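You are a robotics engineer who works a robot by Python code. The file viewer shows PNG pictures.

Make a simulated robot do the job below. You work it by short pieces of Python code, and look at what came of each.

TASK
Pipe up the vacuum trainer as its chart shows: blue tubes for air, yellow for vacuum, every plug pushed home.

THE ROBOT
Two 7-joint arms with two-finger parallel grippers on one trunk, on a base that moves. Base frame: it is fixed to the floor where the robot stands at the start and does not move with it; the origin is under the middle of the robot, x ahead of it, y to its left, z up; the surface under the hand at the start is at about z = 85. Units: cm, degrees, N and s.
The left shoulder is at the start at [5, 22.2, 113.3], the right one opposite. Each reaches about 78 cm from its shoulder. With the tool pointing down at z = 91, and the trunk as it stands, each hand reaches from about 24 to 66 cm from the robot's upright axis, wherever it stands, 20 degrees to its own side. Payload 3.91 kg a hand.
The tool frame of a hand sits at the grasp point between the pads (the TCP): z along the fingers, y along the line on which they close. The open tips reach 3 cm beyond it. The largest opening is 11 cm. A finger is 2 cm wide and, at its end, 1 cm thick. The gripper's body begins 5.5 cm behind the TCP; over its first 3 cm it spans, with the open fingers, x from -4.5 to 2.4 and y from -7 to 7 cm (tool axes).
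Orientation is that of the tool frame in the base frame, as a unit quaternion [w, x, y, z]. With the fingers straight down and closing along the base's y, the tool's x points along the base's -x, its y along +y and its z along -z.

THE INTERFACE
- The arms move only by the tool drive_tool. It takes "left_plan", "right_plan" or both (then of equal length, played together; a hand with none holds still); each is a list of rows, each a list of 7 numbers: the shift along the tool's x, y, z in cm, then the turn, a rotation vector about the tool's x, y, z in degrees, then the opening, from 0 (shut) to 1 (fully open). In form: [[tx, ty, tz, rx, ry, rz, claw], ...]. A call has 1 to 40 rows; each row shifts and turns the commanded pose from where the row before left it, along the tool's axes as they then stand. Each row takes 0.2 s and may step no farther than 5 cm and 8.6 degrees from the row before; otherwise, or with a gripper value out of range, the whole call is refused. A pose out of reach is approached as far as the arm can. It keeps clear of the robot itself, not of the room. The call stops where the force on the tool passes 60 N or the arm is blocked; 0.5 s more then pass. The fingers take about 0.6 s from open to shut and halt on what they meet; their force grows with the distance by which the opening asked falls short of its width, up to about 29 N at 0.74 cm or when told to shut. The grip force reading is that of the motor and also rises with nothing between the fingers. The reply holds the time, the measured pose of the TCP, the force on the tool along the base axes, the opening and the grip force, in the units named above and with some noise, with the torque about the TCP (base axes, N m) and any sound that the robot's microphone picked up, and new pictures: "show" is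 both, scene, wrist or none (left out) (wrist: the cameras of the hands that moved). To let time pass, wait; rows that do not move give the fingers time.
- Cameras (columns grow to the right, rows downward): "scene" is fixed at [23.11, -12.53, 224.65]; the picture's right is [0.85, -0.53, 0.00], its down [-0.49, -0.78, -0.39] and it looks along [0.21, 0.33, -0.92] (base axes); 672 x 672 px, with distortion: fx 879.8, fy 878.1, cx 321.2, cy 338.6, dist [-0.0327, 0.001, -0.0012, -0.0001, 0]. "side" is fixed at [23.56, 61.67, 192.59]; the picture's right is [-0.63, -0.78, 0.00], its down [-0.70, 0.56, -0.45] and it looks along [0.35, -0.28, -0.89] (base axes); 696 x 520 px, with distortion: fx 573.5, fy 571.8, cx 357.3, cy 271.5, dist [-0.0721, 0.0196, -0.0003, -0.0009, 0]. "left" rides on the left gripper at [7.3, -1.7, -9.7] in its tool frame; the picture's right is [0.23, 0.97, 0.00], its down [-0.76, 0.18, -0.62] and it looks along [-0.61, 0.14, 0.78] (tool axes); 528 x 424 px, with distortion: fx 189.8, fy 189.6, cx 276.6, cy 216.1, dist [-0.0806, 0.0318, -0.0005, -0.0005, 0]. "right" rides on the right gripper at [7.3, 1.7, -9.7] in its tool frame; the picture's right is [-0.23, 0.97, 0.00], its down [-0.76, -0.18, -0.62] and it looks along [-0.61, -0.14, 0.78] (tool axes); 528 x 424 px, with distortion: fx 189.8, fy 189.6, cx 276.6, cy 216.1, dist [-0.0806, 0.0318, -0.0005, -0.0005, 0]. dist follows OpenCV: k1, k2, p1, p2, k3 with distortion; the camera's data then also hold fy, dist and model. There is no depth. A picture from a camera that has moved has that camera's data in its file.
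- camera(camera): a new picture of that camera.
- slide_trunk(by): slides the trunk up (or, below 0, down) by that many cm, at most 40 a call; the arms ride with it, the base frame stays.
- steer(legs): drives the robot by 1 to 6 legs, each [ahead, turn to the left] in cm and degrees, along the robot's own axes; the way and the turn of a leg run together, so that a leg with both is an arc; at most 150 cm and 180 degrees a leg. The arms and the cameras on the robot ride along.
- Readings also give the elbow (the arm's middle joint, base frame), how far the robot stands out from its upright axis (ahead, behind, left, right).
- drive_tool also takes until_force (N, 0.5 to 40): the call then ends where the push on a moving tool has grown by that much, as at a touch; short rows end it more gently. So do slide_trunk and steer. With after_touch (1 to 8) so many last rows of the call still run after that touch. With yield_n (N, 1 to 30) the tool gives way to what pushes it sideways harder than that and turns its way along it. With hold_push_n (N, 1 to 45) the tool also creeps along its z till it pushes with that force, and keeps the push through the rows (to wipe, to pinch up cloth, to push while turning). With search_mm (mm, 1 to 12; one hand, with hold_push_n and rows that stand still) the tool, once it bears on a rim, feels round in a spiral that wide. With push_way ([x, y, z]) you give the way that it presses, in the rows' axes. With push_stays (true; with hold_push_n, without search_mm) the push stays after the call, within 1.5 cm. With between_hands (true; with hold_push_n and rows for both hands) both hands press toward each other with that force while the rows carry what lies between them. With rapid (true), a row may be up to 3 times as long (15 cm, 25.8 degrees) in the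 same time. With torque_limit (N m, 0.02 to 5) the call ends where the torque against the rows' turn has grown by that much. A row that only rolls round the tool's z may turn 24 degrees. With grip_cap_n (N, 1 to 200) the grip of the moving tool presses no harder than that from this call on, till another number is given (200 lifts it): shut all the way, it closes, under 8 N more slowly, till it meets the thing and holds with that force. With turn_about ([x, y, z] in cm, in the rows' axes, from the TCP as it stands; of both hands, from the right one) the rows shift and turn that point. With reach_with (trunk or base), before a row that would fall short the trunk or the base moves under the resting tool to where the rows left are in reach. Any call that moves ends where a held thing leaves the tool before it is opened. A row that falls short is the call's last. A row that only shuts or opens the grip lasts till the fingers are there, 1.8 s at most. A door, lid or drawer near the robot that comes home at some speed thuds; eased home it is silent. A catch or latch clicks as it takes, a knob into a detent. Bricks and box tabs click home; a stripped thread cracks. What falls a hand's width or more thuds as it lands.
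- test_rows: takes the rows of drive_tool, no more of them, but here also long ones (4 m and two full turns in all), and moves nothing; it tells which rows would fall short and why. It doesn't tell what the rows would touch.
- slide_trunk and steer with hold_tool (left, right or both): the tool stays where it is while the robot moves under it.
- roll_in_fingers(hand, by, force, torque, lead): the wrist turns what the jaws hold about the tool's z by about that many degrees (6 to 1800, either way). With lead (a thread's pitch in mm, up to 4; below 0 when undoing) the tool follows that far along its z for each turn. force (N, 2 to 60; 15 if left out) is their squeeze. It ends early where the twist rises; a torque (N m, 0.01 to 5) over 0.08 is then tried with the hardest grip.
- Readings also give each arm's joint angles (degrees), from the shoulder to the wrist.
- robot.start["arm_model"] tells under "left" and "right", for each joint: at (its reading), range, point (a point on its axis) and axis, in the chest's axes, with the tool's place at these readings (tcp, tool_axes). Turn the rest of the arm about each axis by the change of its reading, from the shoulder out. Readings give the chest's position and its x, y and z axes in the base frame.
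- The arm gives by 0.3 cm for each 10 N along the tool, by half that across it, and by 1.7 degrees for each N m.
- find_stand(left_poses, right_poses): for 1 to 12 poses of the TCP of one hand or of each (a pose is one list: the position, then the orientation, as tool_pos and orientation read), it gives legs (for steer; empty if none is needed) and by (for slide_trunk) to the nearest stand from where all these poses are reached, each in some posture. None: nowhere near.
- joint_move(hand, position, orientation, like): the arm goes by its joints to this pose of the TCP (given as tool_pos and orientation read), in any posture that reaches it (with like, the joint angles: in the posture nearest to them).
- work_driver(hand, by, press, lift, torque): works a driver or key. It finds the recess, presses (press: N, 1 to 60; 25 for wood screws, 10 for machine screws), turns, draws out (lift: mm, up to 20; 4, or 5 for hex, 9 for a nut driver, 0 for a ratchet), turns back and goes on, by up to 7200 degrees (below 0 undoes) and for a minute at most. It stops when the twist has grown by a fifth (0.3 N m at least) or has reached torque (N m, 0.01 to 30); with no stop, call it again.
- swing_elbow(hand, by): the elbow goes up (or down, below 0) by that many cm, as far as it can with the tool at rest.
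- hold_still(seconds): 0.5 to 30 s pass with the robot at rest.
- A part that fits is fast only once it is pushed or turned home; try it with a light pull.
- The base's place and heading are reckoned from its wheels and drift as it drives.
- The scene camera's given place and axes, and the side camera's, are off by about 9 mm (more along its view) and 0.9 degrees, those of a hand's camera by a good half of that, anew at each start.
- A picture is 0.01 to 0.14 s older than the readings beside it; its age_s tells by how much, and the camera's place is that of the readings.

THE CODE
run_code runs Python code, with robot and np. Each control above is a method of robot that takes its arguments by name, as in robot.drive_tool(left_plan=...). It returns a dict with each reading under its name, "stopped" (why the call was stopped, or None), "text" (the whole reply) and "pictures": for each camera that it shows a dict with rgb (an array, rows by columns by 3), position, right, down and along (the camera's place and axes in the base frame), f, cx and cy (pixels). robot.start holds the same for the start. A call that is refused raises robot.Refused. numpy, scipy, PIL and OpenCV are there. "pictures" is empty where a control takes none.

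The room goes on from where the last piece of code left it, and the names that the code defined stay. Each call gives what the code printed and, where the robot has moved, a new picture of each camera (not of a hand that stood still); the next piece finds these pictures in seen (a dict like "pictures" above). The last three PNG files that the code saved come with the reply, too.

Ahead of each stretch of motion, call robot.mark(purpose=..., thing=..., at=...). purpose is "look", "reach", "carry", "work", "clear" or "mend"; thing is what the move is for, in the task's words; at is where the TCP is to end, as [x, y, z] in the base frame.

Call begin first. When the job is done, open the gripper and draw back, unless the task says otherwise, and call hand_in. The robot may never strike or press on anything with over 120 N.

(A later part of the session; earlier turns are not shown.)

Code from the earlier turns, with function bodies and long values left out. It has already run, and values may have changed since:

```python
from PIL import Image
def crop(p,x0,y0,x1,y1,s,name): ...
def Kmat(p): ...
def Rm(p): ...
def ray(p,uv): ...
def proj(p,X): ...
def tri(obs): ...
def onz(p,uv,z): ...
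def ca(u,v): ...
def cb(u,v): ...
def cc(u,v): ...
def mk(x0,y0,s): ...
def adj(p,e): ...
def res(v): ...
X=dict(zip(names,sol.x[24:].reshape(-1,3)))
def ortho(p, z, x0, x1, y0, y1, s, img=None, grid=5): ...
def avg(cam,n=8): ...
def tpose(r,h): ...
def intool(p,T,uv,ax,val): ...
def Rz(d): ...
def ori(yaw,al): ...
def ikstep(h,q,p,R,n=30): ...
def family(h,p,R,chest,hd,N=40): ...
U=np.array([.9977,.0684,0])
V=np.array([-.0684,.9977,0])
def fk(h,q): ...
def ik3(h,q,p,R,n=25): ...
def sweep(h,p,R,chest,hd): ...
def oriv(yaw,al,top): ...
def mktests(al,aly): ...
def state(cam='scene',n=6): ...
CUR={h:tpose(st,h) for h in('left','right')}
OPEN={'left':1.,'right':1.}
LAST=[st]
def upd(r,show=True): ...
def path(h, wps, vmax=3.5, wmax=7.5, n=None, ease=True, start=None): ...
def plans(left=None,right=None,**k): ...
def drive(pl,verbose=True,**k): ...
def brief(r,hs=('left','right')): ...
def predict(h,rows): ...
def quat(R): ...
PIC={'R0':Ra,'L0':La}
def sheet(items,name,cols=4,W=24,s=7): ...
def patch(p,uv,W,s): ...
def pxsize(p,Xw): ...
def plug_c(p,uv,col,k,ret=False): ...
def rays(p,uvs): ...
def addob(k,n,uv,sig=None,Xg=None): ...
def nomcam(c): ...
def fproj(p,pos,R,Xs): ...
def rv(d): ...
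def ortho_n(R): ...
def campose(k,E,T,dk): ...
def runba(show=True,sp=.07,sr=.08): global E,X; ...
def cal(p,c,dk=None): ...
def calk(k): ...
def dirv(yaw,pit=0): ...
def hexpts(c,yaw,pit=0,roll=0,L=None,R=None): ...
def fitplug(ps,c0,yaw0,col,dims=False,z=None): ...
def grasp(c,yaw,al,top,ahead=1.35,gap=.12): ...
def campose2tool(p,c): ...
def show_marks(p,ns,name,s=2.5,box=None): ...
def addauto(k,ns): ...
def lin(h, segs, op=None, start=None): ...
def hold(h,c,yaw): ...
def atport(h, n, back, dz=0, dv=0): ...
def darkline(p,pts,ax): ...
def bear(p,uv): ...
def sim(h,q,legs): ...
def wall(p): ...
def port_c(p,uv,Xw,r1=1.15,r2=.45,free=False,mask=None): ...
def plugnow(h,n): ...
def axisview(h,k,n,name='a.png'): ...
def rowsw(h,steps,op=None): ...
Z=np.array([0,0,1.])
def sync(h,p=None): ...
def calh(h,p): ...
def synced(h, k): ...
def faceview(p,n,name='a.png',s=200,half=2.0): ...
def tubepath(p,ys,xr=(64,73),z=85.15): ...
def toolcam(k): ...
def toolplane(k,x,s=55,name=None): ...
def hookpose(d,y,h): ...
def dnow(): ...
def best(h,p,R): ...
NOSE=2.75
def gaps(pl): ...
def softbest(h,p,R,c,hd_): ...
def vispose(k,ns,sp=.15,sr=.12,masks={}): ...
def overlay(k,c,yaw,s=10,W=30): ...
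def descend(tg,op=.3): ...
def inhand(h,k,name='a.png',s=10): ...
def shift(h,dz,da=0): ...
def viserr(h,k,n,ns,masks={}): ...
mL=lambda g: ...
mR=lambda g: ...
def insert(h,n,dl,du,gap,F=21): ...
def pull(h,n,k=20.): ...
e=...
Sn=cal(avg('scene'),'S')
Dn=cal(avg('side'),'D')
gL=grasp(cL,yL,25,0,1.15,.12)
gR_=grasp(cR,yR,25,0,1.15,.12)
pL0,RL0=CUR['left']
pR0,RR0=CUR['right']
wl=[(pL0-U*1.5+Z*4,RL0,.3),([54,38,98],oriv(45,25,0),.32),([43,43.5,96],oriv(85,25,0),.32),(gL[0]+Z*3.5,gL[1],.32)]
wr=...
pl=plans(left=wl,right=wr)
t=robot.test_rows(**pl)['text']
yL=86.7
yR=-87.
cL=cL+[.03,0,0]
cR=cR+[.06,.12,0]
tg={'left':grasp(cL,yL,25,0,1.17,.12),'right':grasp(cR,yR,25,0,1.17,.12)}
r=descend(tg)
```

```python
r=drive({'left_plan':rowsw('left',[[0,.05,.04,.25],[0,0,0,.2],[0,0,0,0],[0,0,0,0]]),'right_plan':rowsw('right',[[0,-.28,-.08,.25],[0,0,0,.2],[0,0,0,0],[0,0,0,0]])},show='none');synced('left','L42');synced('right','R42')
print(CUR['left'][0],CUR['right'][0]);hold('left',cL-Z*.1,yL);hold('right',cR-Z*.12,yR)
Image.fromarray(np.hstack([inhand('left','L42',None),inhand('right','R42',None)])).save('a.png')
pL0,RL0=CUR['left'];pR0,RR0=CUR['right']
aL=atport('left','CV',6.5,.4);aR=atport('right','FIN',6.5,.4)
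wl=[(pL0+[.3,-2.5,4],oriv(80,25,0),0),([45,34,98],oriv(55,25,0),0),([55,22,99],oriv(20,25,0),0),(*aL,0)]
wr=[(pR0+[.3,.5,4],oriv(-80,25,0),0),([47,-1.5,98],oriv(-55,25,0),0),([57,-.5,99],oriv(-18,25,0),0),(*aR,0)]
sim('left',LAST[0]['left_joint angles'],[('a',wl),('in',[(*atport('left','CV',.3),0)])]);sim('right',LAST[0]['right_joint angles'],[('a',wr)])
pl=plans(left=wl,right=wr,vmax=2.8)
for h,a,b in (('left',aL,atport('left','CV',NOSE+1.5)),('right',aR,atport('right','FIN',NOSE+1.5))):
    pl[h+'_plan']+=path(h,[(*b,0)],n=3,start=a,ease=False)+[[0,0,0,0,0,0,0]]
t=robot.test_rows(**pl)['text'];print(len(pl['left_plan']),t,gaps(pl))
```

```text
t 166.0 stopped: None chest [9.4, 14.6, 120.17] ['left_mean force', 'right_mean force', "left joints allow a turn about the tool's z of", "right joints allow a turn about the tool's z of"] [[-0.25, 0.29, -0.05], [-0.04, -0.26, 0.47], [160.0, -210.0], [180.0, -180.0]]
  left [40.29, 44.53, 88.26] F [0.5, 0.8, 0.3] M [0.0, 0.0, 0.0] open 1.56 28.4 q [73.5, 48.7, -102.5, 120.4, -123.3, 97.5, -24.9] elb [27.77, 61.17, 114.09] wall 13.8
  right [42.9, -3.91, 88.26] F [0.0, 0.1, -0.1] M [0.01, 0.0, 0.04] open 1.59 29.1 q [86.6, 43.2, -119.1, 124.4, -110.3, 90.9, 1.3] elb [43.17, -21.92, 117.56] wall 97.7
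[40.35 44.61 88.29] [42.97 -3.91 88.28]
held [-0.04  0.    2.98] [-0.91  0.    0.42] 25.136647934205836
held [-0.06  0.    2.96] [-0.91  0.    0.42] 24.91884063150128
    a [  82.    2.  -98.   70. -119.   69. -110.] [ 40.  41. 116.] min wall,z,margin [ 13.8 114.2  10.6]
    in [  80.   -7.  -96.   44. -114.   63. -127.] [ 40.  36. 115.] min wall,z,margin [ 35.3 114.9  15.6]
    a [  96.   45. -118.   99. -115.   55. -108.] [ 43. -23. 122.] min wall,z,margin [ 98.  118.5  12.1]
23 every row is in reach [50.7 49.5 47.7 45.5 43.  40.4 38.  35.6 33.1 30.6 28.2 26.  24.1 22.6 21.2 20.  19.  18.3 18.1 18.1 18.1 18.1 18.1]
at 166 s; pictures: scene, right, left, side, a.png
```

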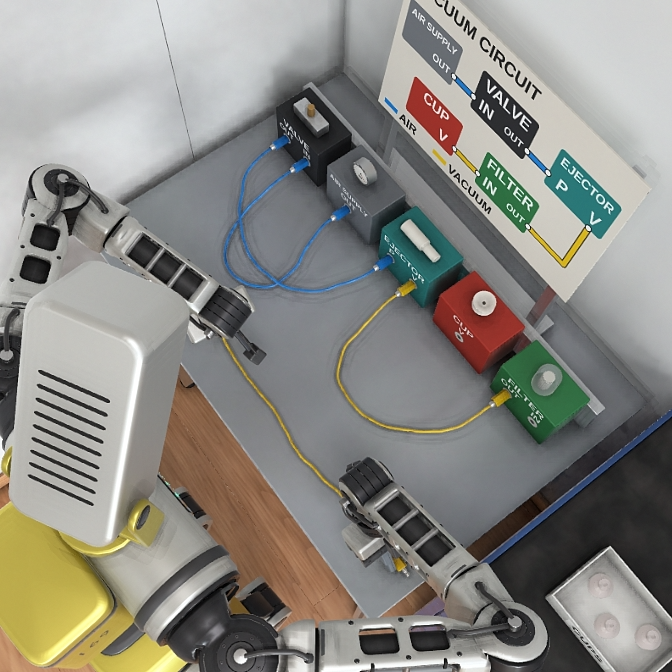

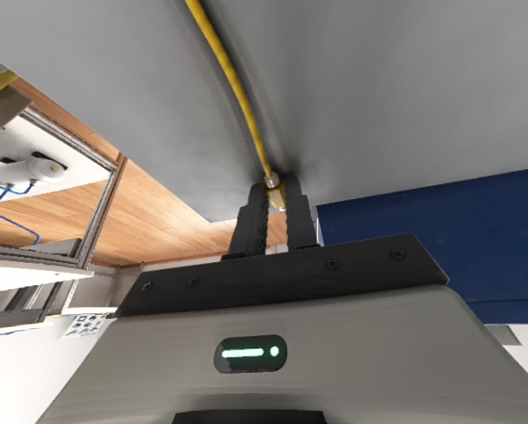

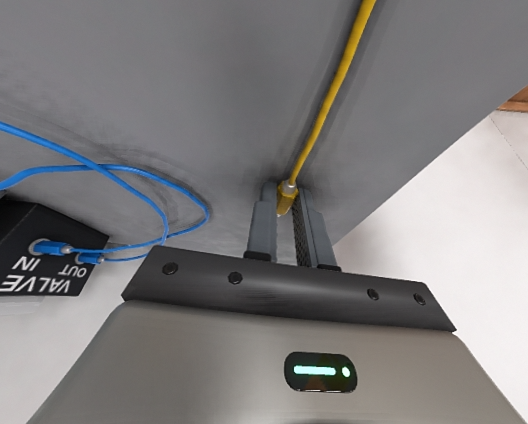

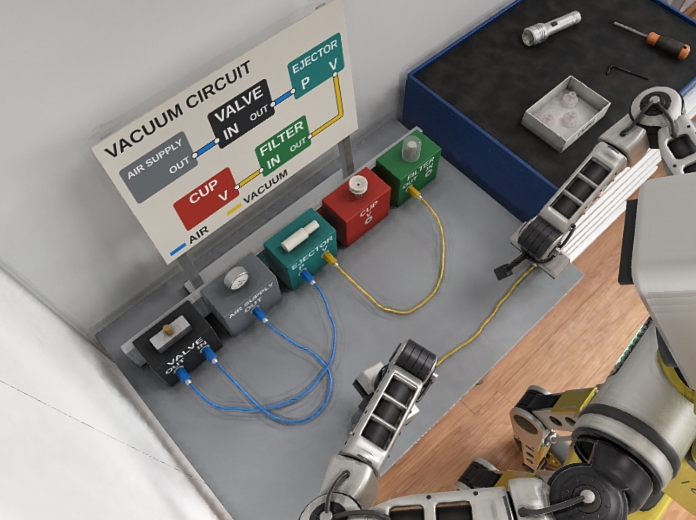

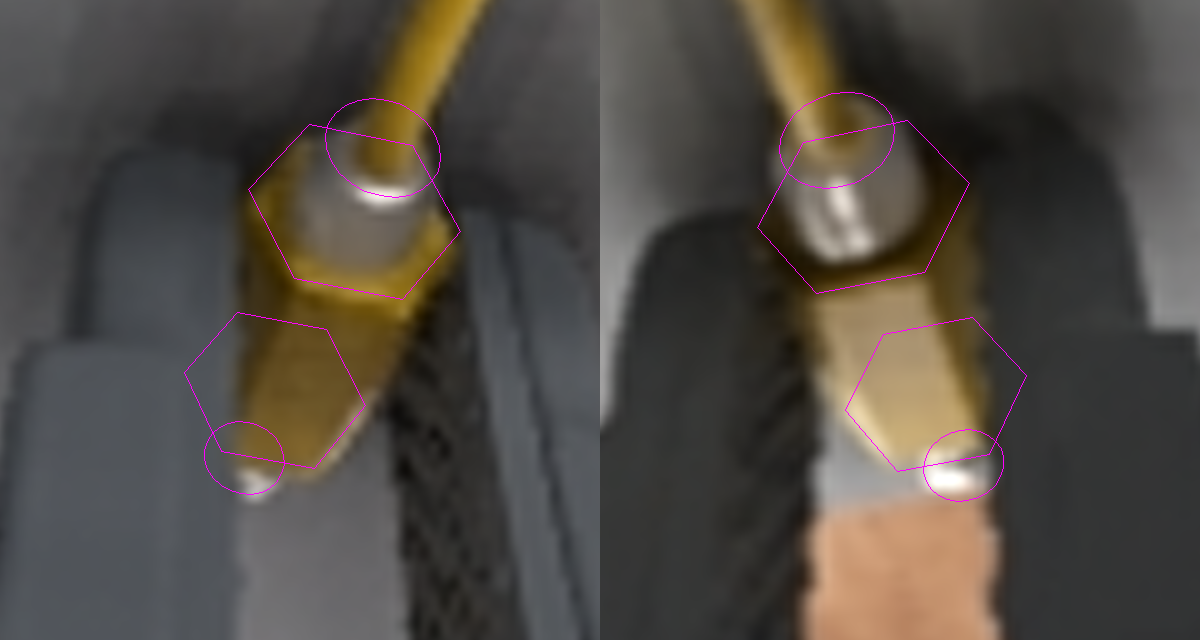

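```python
shift('left',.1)
aL=atport('left','CV',6.5,.4);wl[-1]=(*aL,0)
pl=plans(left=wl,right=wr,vmax=2.8)
for h,a,b in (('left',aL,atport('left','CV',NOSE+1.5,.05)),('right',aR,atport('right','FIN',NOSE+1.5,.1))):
    pl[h+'_plan']+=path(h,[(*b,0)],n=3,start=a,ease=False)+[[0,0,0,0,0,0,0]]
robot.mark(purpose='carry',thing='second yellow tube to CUP V and FILTER IN',at=atport('left','CV',NOSE+1.5)[0].tolist())
r=drive(pl,show='none');synced('left','L43');synced('right','R43');plugnow('left','CV');plugnow('right','FIN')
Image.fromarray(np.hstack([inhand('left','L43',None),inhand('right','R43',None)])).save('a.png')
Image.fromarray(np.hstack([faceview(cal(PIC['L43'],'L'),'CV',None,150),faceview(cal(PIC['R43'],'R'),'FIN',None,150)])).save('b.png')
```

```text
t 171.0 stopped: None chest [9.37, 14.6, 120.58] ["left joints allow a turn about the tool's z of", "right joints allow a turn about the tool's z of"] [[60.0, -310.0], [300.0, -60.0]]
  left [66.1, 17.7, 92.07] F [0.2, -0.5, -0.2] M [0.01, 0.05, -0.02] open 1.56 29.0 q [81.6, -1.1, -100.4, 61.6, -115.9, 64.7, -114.4] elb [40.12, 39.35, 115.95] wall 36.3
  right [67.19, -0.31, 92.34] F [0.8, 1.0, 0.1] M [0.03, 0.01, 0.0] open 1.59 28.5 q [94.0, 42.8, -116.8, 92.9, -113.9, 53.3, -111.7] elb [43.53, -21.96, 121.54] wall 97.8
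  CV nose: depth -1.62 left -0.16 up -0.20 | yaw -0.2 pitch 0.0
  FIN nose: depth -1.40 left -0.17 up 0.03 | yaw -0.4 pitch 0.4
at 171 s; pictures: scene, right, left, side, a.png, b.png
```

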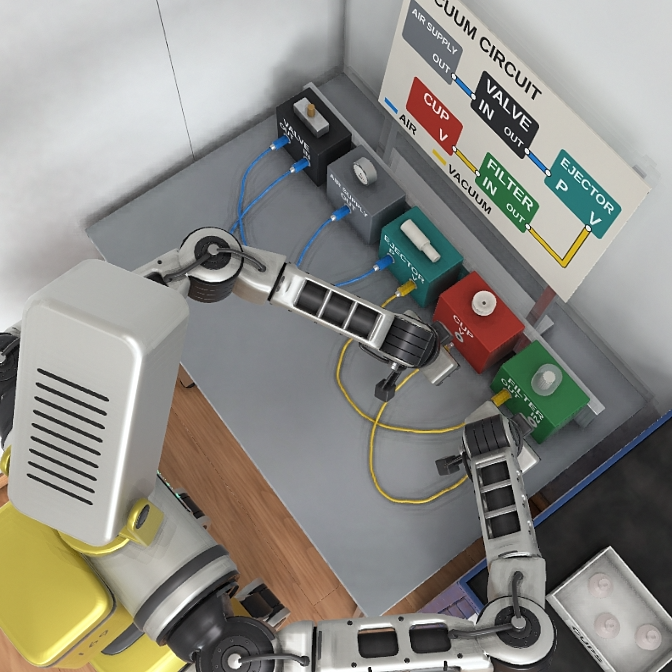

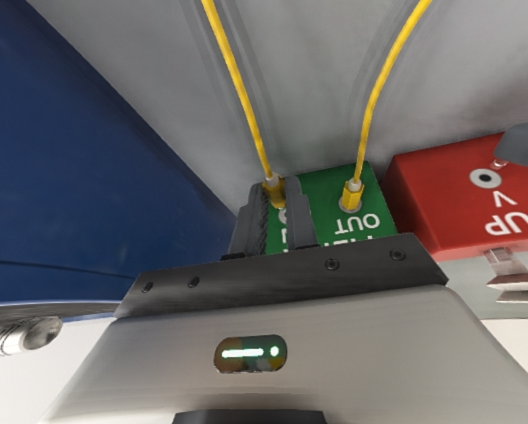

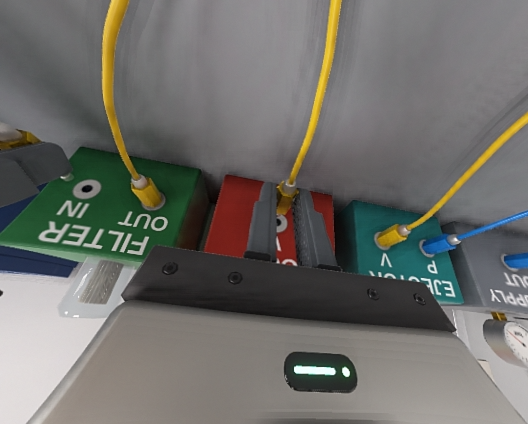

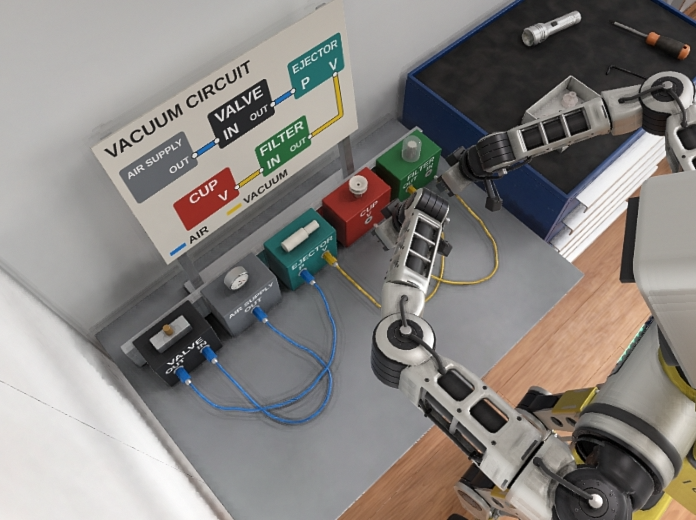

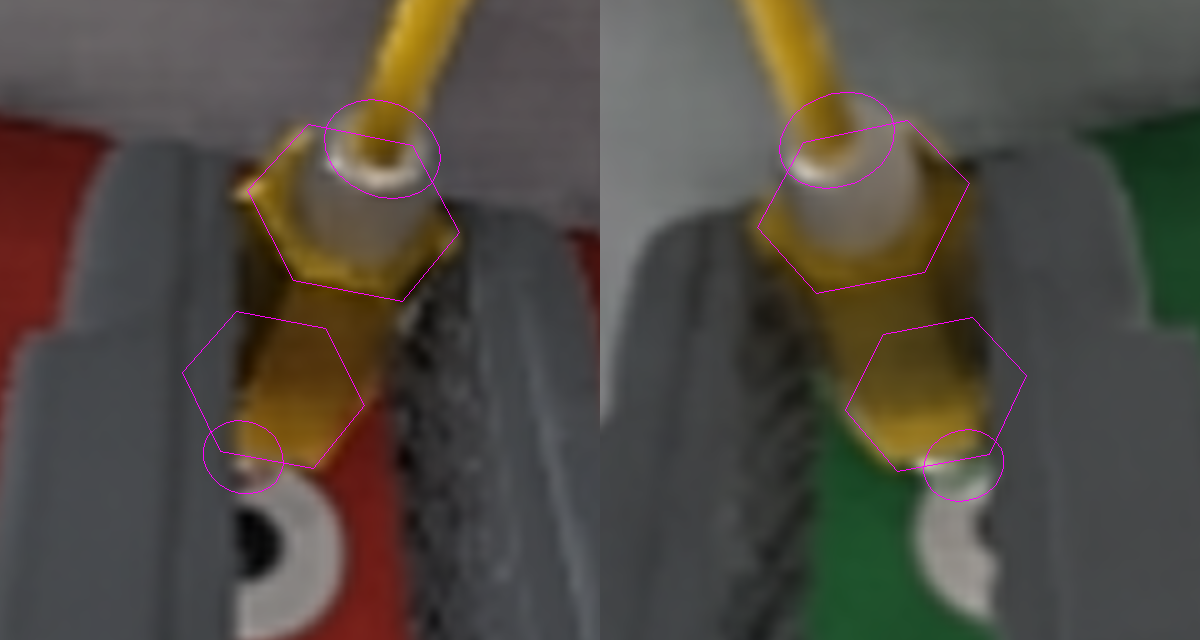

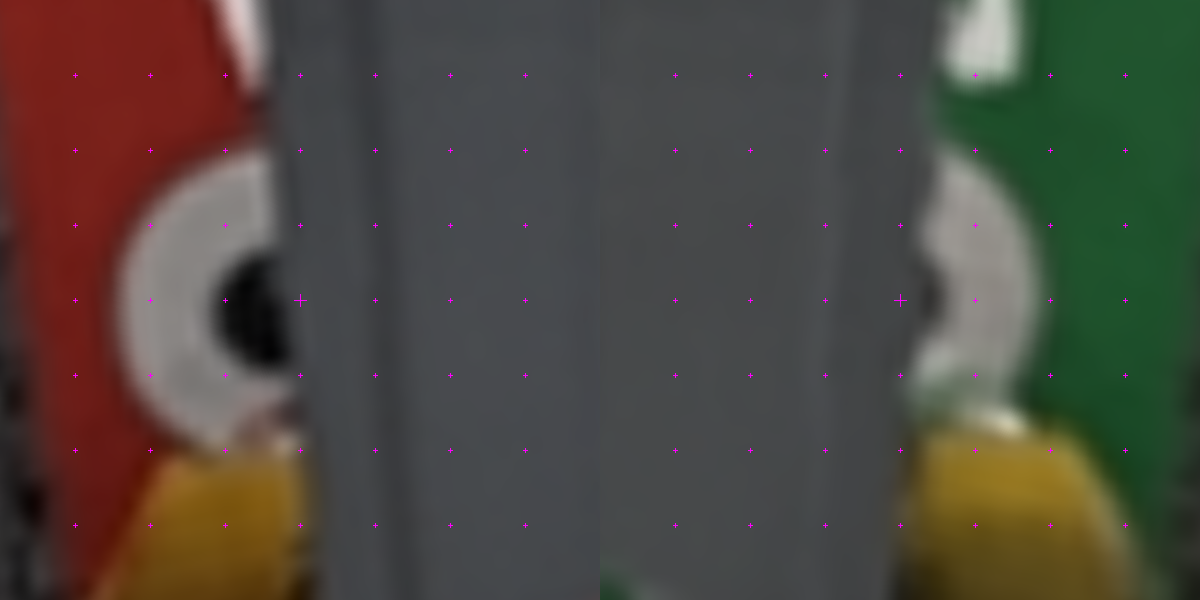

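```python
eL=viserr('left','L43','CV',['CV','FIN'],{'CV':lambda g:(g[:,0]>=279)&(g[:,1]>=217)})
if np.abs(eL[1:]-[-.3,-.12]).max()<.12:
    r,e=insert('left','CV',-eL[1],-eL[2]+.02,-eL[0],20)
    if 'heard' in r and e[0]>1.1: F,e=pull('left','CV',20);print(F)
```

```text
vis L43 [-0.04 -0.12  0.09 -0.02 -0.01 -0.02] res [-0.  0. -0.  0.]
  visual CV depth/left/up [-1.66 -0.29 -0.1 ]
t 175.8 stopped: stopped in row 22 (left hand): the force on the tool changed by as much as was asked; the commanded pose now lies on the row's line, as far along as the tool got chest [9.33, 14.6, 120.58] ["left joints allow a turn about the tool's z of", 'heard', 'stopped in row 22 (left hand)'] [[50.0, -310.0], 'snap', "the force on the tool changed by as much as was asked; the commanded pose now lies on the row's line, as far along as the tool got"]
  left [69.02, 18.19, 92.28] F [-5.3, 1.5, 1.3] M [0.02, 0.07, 0.03] open 1.56 28.9 q [80.9, -6.0, -98.8, 48.0, -111.9, 63.4, -124.2] elb [40.3, 36.62, 115.5] wall 39.0
  CV nose: depth 1.31 left 0.18 up -0.00 | yaw -0.2 pitch -1.1
t 177.1 stopped: None chest [9.5, 14.6, 120.58] ['left_mean force', 'right_mean force', "left joints allow a turn about the tool's z of"] [[7.87, -2.68, -3.86], [-0.06, 0.18, -0.68], [50.0, -310.0]]
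  left [69.05, 18.18, 92.25] F [8.0, -3.4, -4.1] M [-0.08, -0.05, -0.12] open 1.56 29.2 q [81.1, -4.5, -99.4, 51.2, -113.5, 62.4, -121.6] elb [40.08, 37.52, 115.77] wall 38.1
  CV nose: depth 1.30 left 0.12 up 0.02 | yaw -0.3 pitch 0.4
7.72148218043012
at 177 s; pictures: scene, left, side
```

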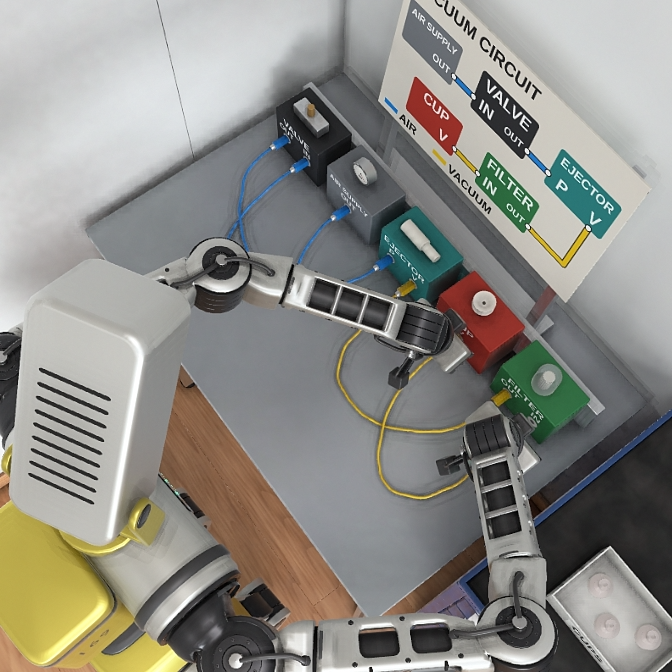

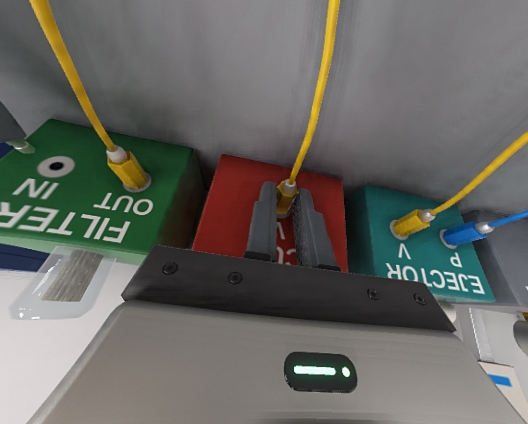

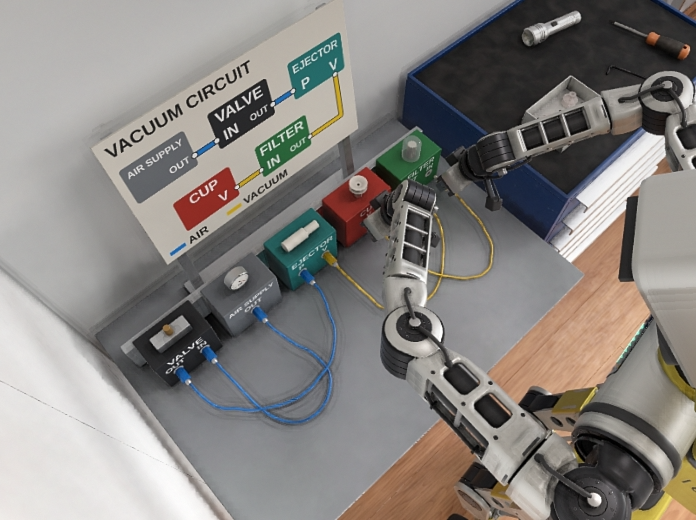

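```python
robot.mark(purpose='clear',thing='yellow tube plug in CUP V',at=CUR['left'][0].tolist())
r=drive({'left_plan':[[0,0,0,0,0,0,.3]]},show='none');synced('right','R44');plugnow('right','FIN')
eR=viserr('right','R44','FIN',['FIN'],{'FIN':lambda g:(g[:,0]<=284)&(g[:,1]>=212)})
Image.fromarray(np.hstack([faceview(cal(PIC['R44'],'R'),'FIN',None,130),faceview(calk('R44'),'FIN',None,130)])).save('a.png')
```

```text
t 178.6 stopped: None chest [9.42, 14.67, 120.56] ['left_mean force', 'right_mean force', "left joints allow a turn about the tool's z of"] [[-0.27, -0.11, -0.03], [-0.48, 0.34, -0.18], [50.0, -310.0]]
  left [69.08, 18.2, 92.27] F [-0.6, 0.0, -0.1] M [-0.01, 0.04, 0.0] open 3.29 0.0 q [81.0, -4.8, -99.4, 50.5, -113.3, 62.3, -122.1] elb [40.52, 37.56, 115.58] wall 38.1
  FIN nose: depth -1.44 left -0.17 up 0.08 | yaw -0.4 pitch 0.5
  vis R44 [-0.03 -0.19 -0.04 -0.01  0.01 -0.02] res [-0.1 -0. ]
  visual FIN depth/left/up [-1.49 -0.37  0.04]
at 179 s; pictures: scene, left, side, a.png
```

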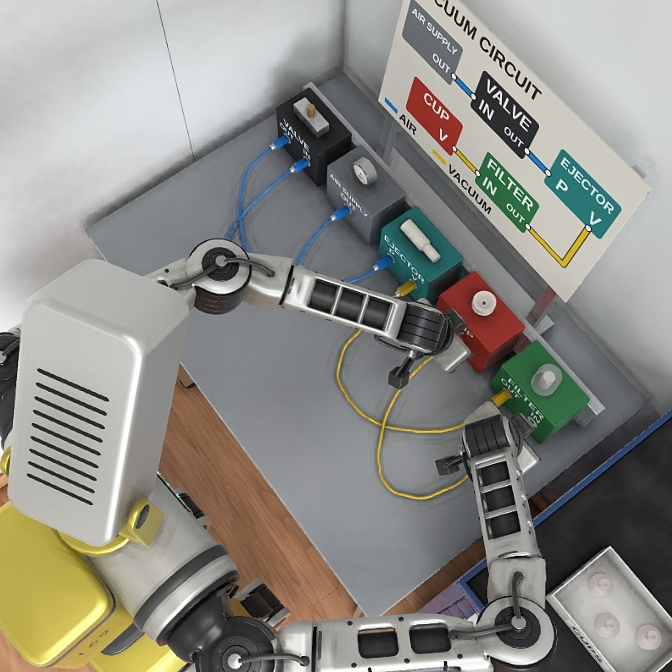

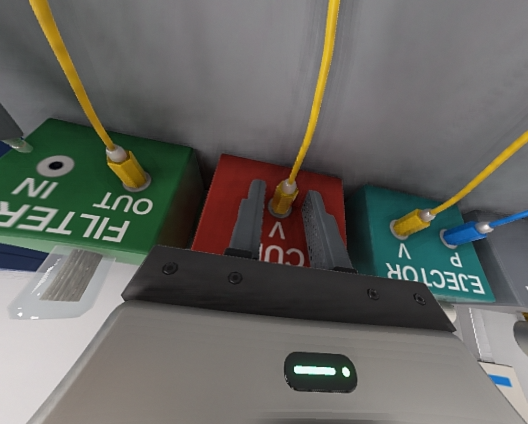

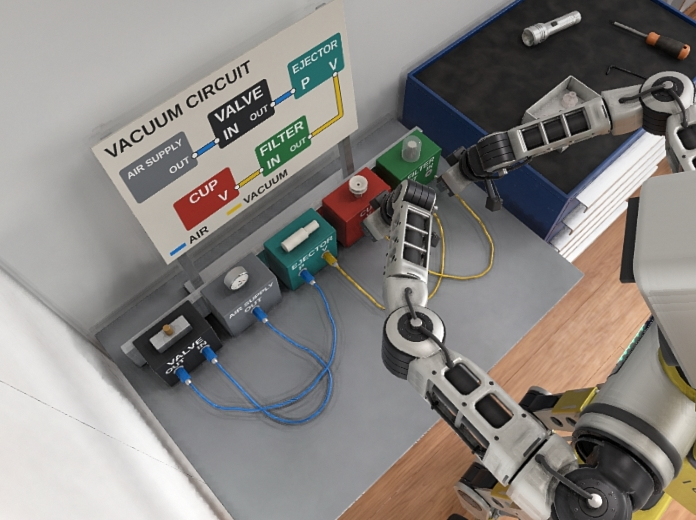

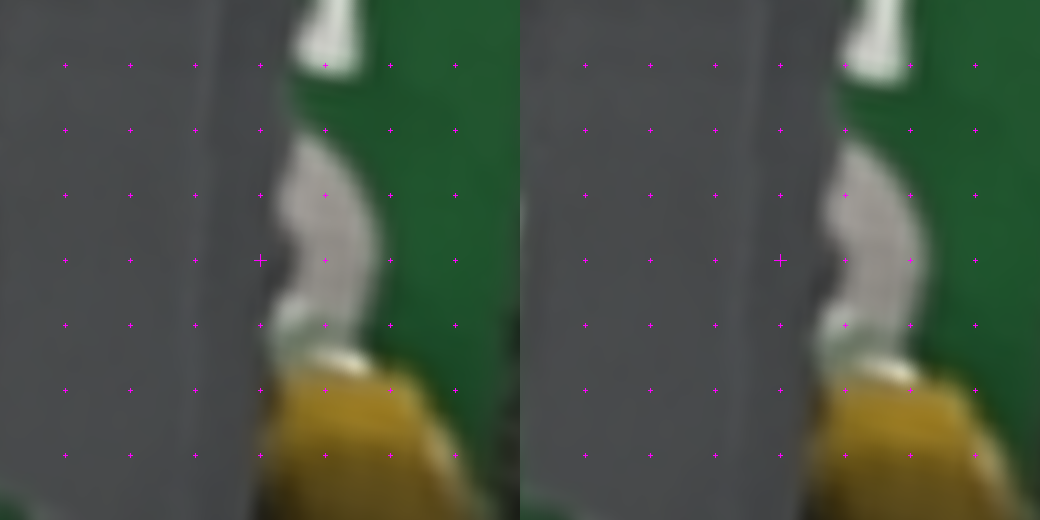

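```python
r,e=insert('right','FIN',.34,0.,1.5,21)
if 'heard' in r and e[0]>1.1: F,e=pull('right','FIN',20);print(F)
```

```text
t 183.8 stopped: stopped in row 23 (right hand): the force on the tool changed by as much as was asked; the commanded pose now lies on the row's line, as far along as the tool got chest [9.38, 14.66, 120.56] ["right joints allow a turn about the tool's z of", 'heard', 'stopped in row 23 (right hand)'] [[330.0, -50.0], 'snap', "the force on the tool changed by as much as was asked; the commanded pose now lies on the row's line, as far along as the tool got"]
  right [70.14, 0.29, 92.3] F [-5.2, -1.8, 0.3] M [-0.05, 0.16, -0.03] open 1.59 28.9 q [92.5, 38.5, -115.1, 83.3, -108.2, 52.9, -118.7] elb [44.73, -19.95, 120.72] wall 95.8
  FIN nose: depth 1.53 left 0.15 up -0.04 | yaw -0.4 pitch -0.5
t 185.0 stopped: None chest [9.43, 14.77, 120.55] ['left_mean force', 'right_mean force', "right joints allow a turn about the tool's z of"] [[0.05, 0.16, -0.09], [3.85, -0.08, -3.69], [330.0, -60.0]]
  right [70.05, 0.16, 92.3] F [4.2, 0.4, -4.4] M [-0.02, 0.05, 0.01] open 1.59 28.8 q [92.5, 39.1, -115.2, 84.6, -110.0, 52.3, -117.1] elb [44.1, -20.0, 120.74] wall 95.9
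  FIN nose: depth 1.42 left 0.12 up 0.01 | yaw -0.4 pitch 0.5
3.8407661283660097
at 185 s; pictures: scene, right, side
```

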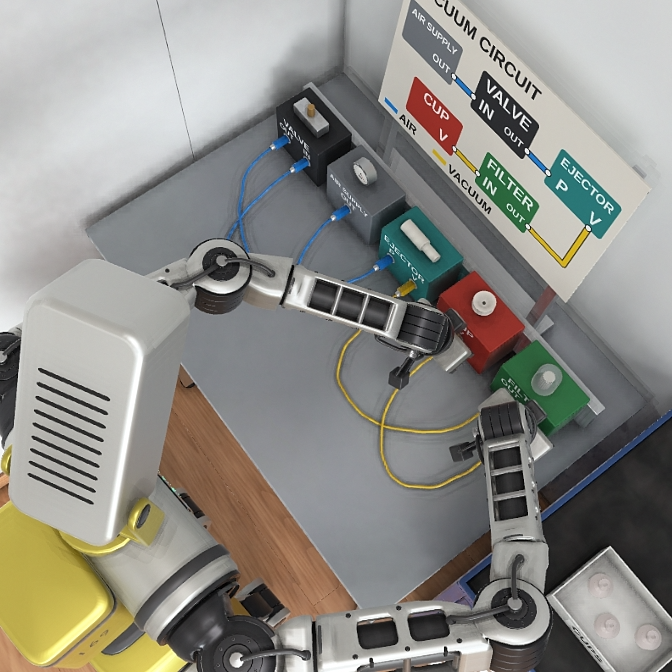

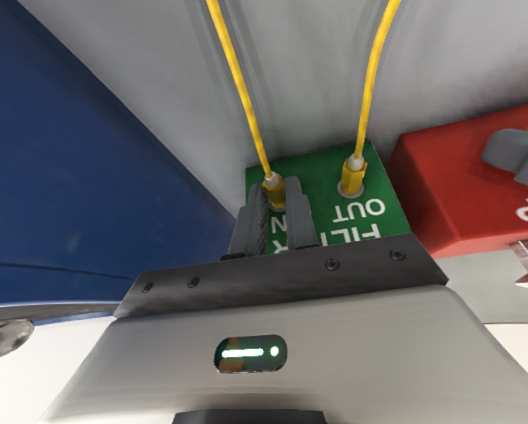

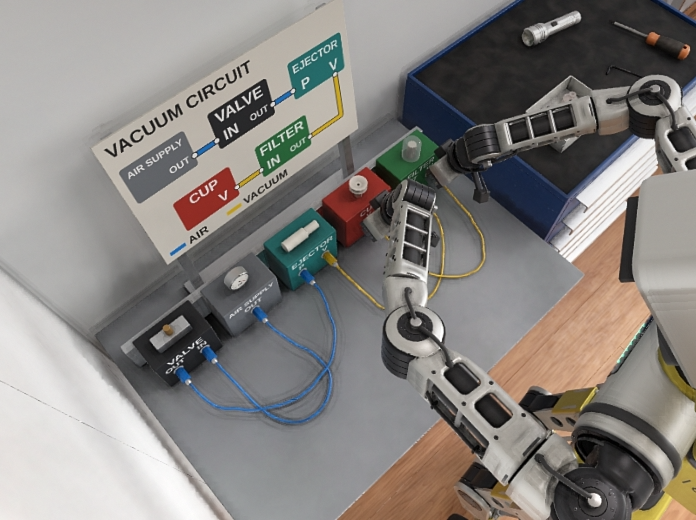

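```python
sync('left');sync('right');OPEN['right']=.3;pL0,RL0=CUR['left'];pR0,RR0=CUR['right']
wl=[(pL0-U*1.5+Z*4,RL0,.3),(pL0-U*6+Z*10+V*1.5,RL0,.45),([53,24,106],RL0,1)]
wr=[(pR0-U*1.5+Z*4,RR0,.3),(pR0-U*6+Z*10-V*.5,RR0,.45),([55,-3,106],RR0,1)]
sim('left',LAST[0]['left_joint angles'],[('a',wl)]);sim('right',LAST[0]['right_joint angles'],[('a',wr)])
pl=plans(left=wl,right=wr,vmax=3)
for h in CUR: pl[h+'_plan']=[[0,0,0,0,0,0,.3]]+pl[h+'_plan']
t=robot.test_rows(**pl)['text'];print(len(pl['left_plan']),t)
if 'every row' in t:
    robot.mark(purpose='clear',thing='vacuum trainer',at=[55,-3,106])
    r=drive(pl,show='none');synced('left','L45');synced('right','R45')
    Sn=cal(avg('scene'),'S');Dn=cal(avg('side'),'D')
    Image.fromarray(np.vstack([ortho(Sn,89.66,62,78,-5,72,19),ortho(Dn,89.66,62,78,-5,72,19),ortho(cal(PIC['L45'],'L'),89.66,62,78,-5,72,19),ortho(cal(PIC['R45'],'R'),89.66,62,78,-5,72,19)])).save('a.png')
    crop(Dn,80,0,520,440,2.8,'b.png')
```

```text
a [  98.   23.  -93.  111. -109.   83.  -97.] [ 37.  51. 124.] min wall,z,margin [ 24.  116.1  18.9]
    a [ 115.   63. -112.  128. -106.   75. -107.] [ 35. -30. 126.] min wall,z,margin [ 96.3 121.3  16.3]
12 every row is in reach
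t 188.5 stopped: None chest [9.39, 14.68, 120.63] ["left joints allow a turn about the tool's z of", "right joints allow a turn about the tool's z of"] [[80.0, -290.0], [280.0, -60.0]]
  left [53.09, 23.87, 105.87] F [0.2, 1.2, 0.2] M [-0.01, 0.05, 0.0] open 10.95 0.1 q [98.1, 23.1, -93.6, 110.5, -108.4, 83.3, -96.8] elb [37.26, 51.01, 124.63] wall 24.5
  right [54.81, -2.83, 106.41] F [-0.8, -0.3, -0.7] M [-0.01, 0.01, -0.02] open 10.96 0.1 q [113.8, 63.1, -110.6, 128.0, -105.7, 75.3, -107.1] elb [35.02, -29.99, 126.25] wall 105.3
at 189 s; pictures: scene, right, left, side, a.png, b.png
```

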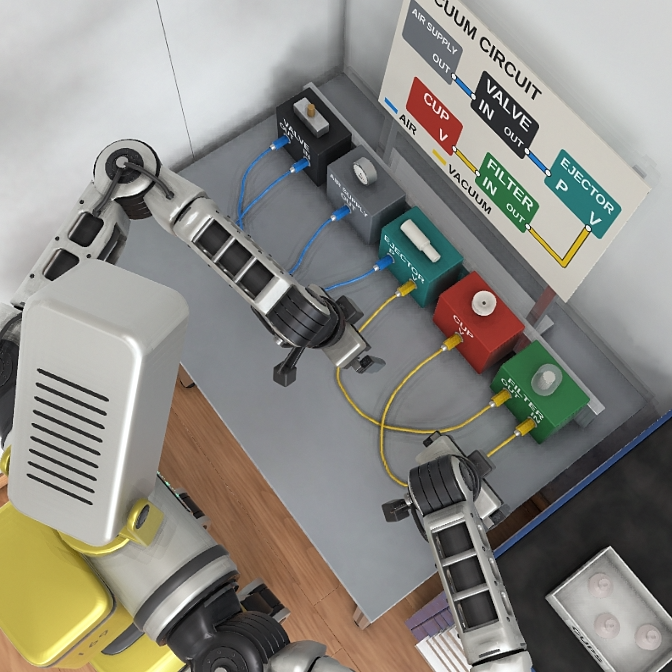

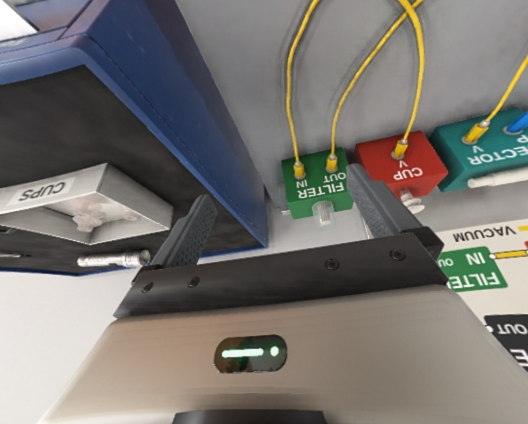

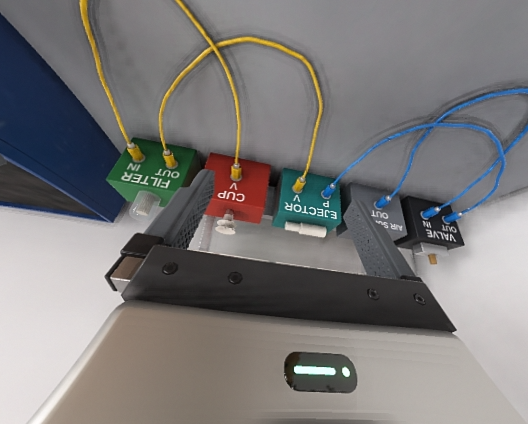

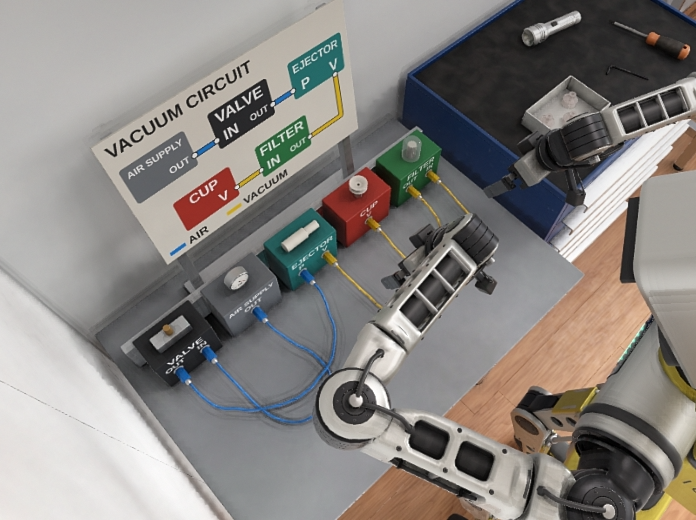

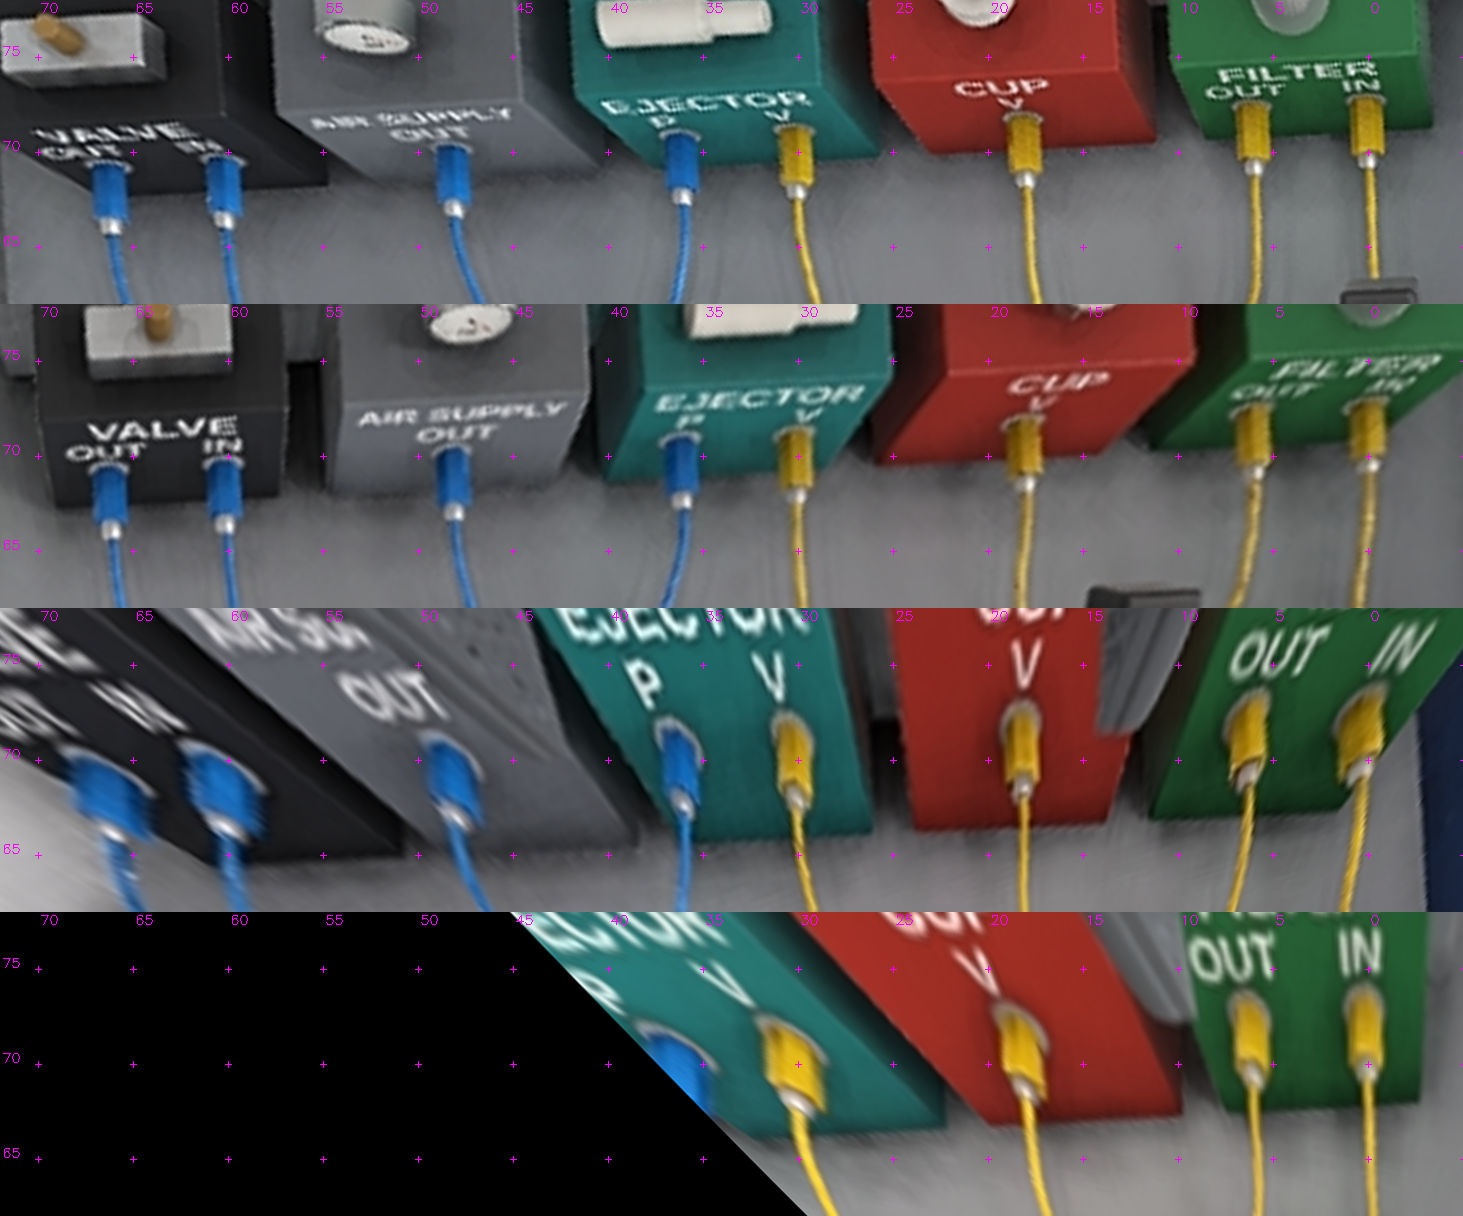

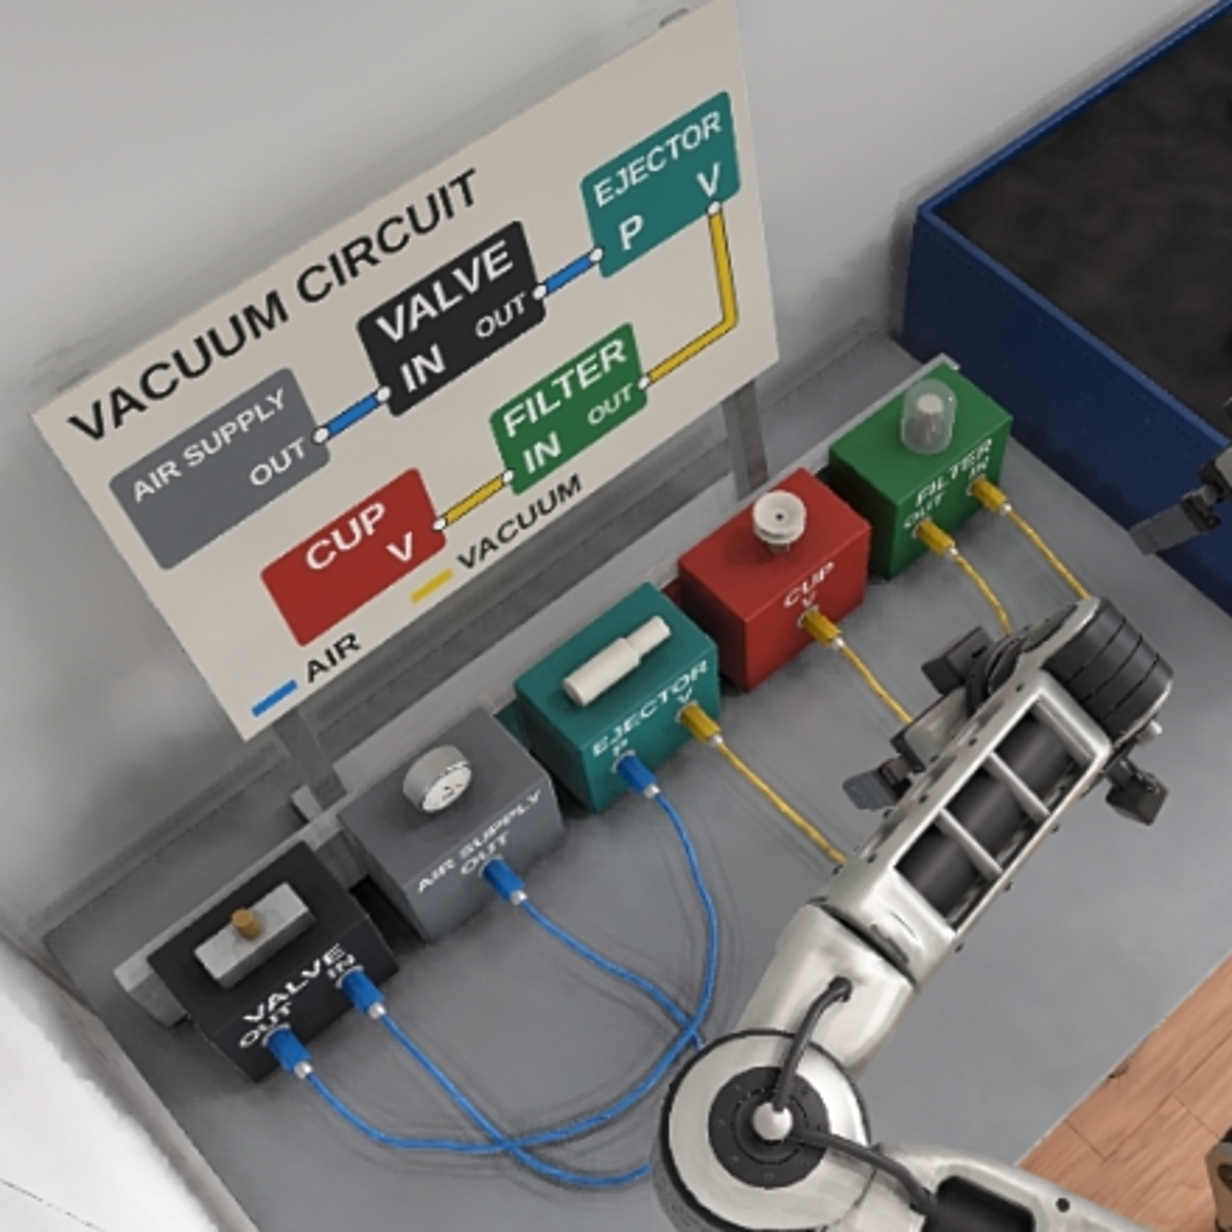

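Request:
hand_in()

```text
Handed in.
```

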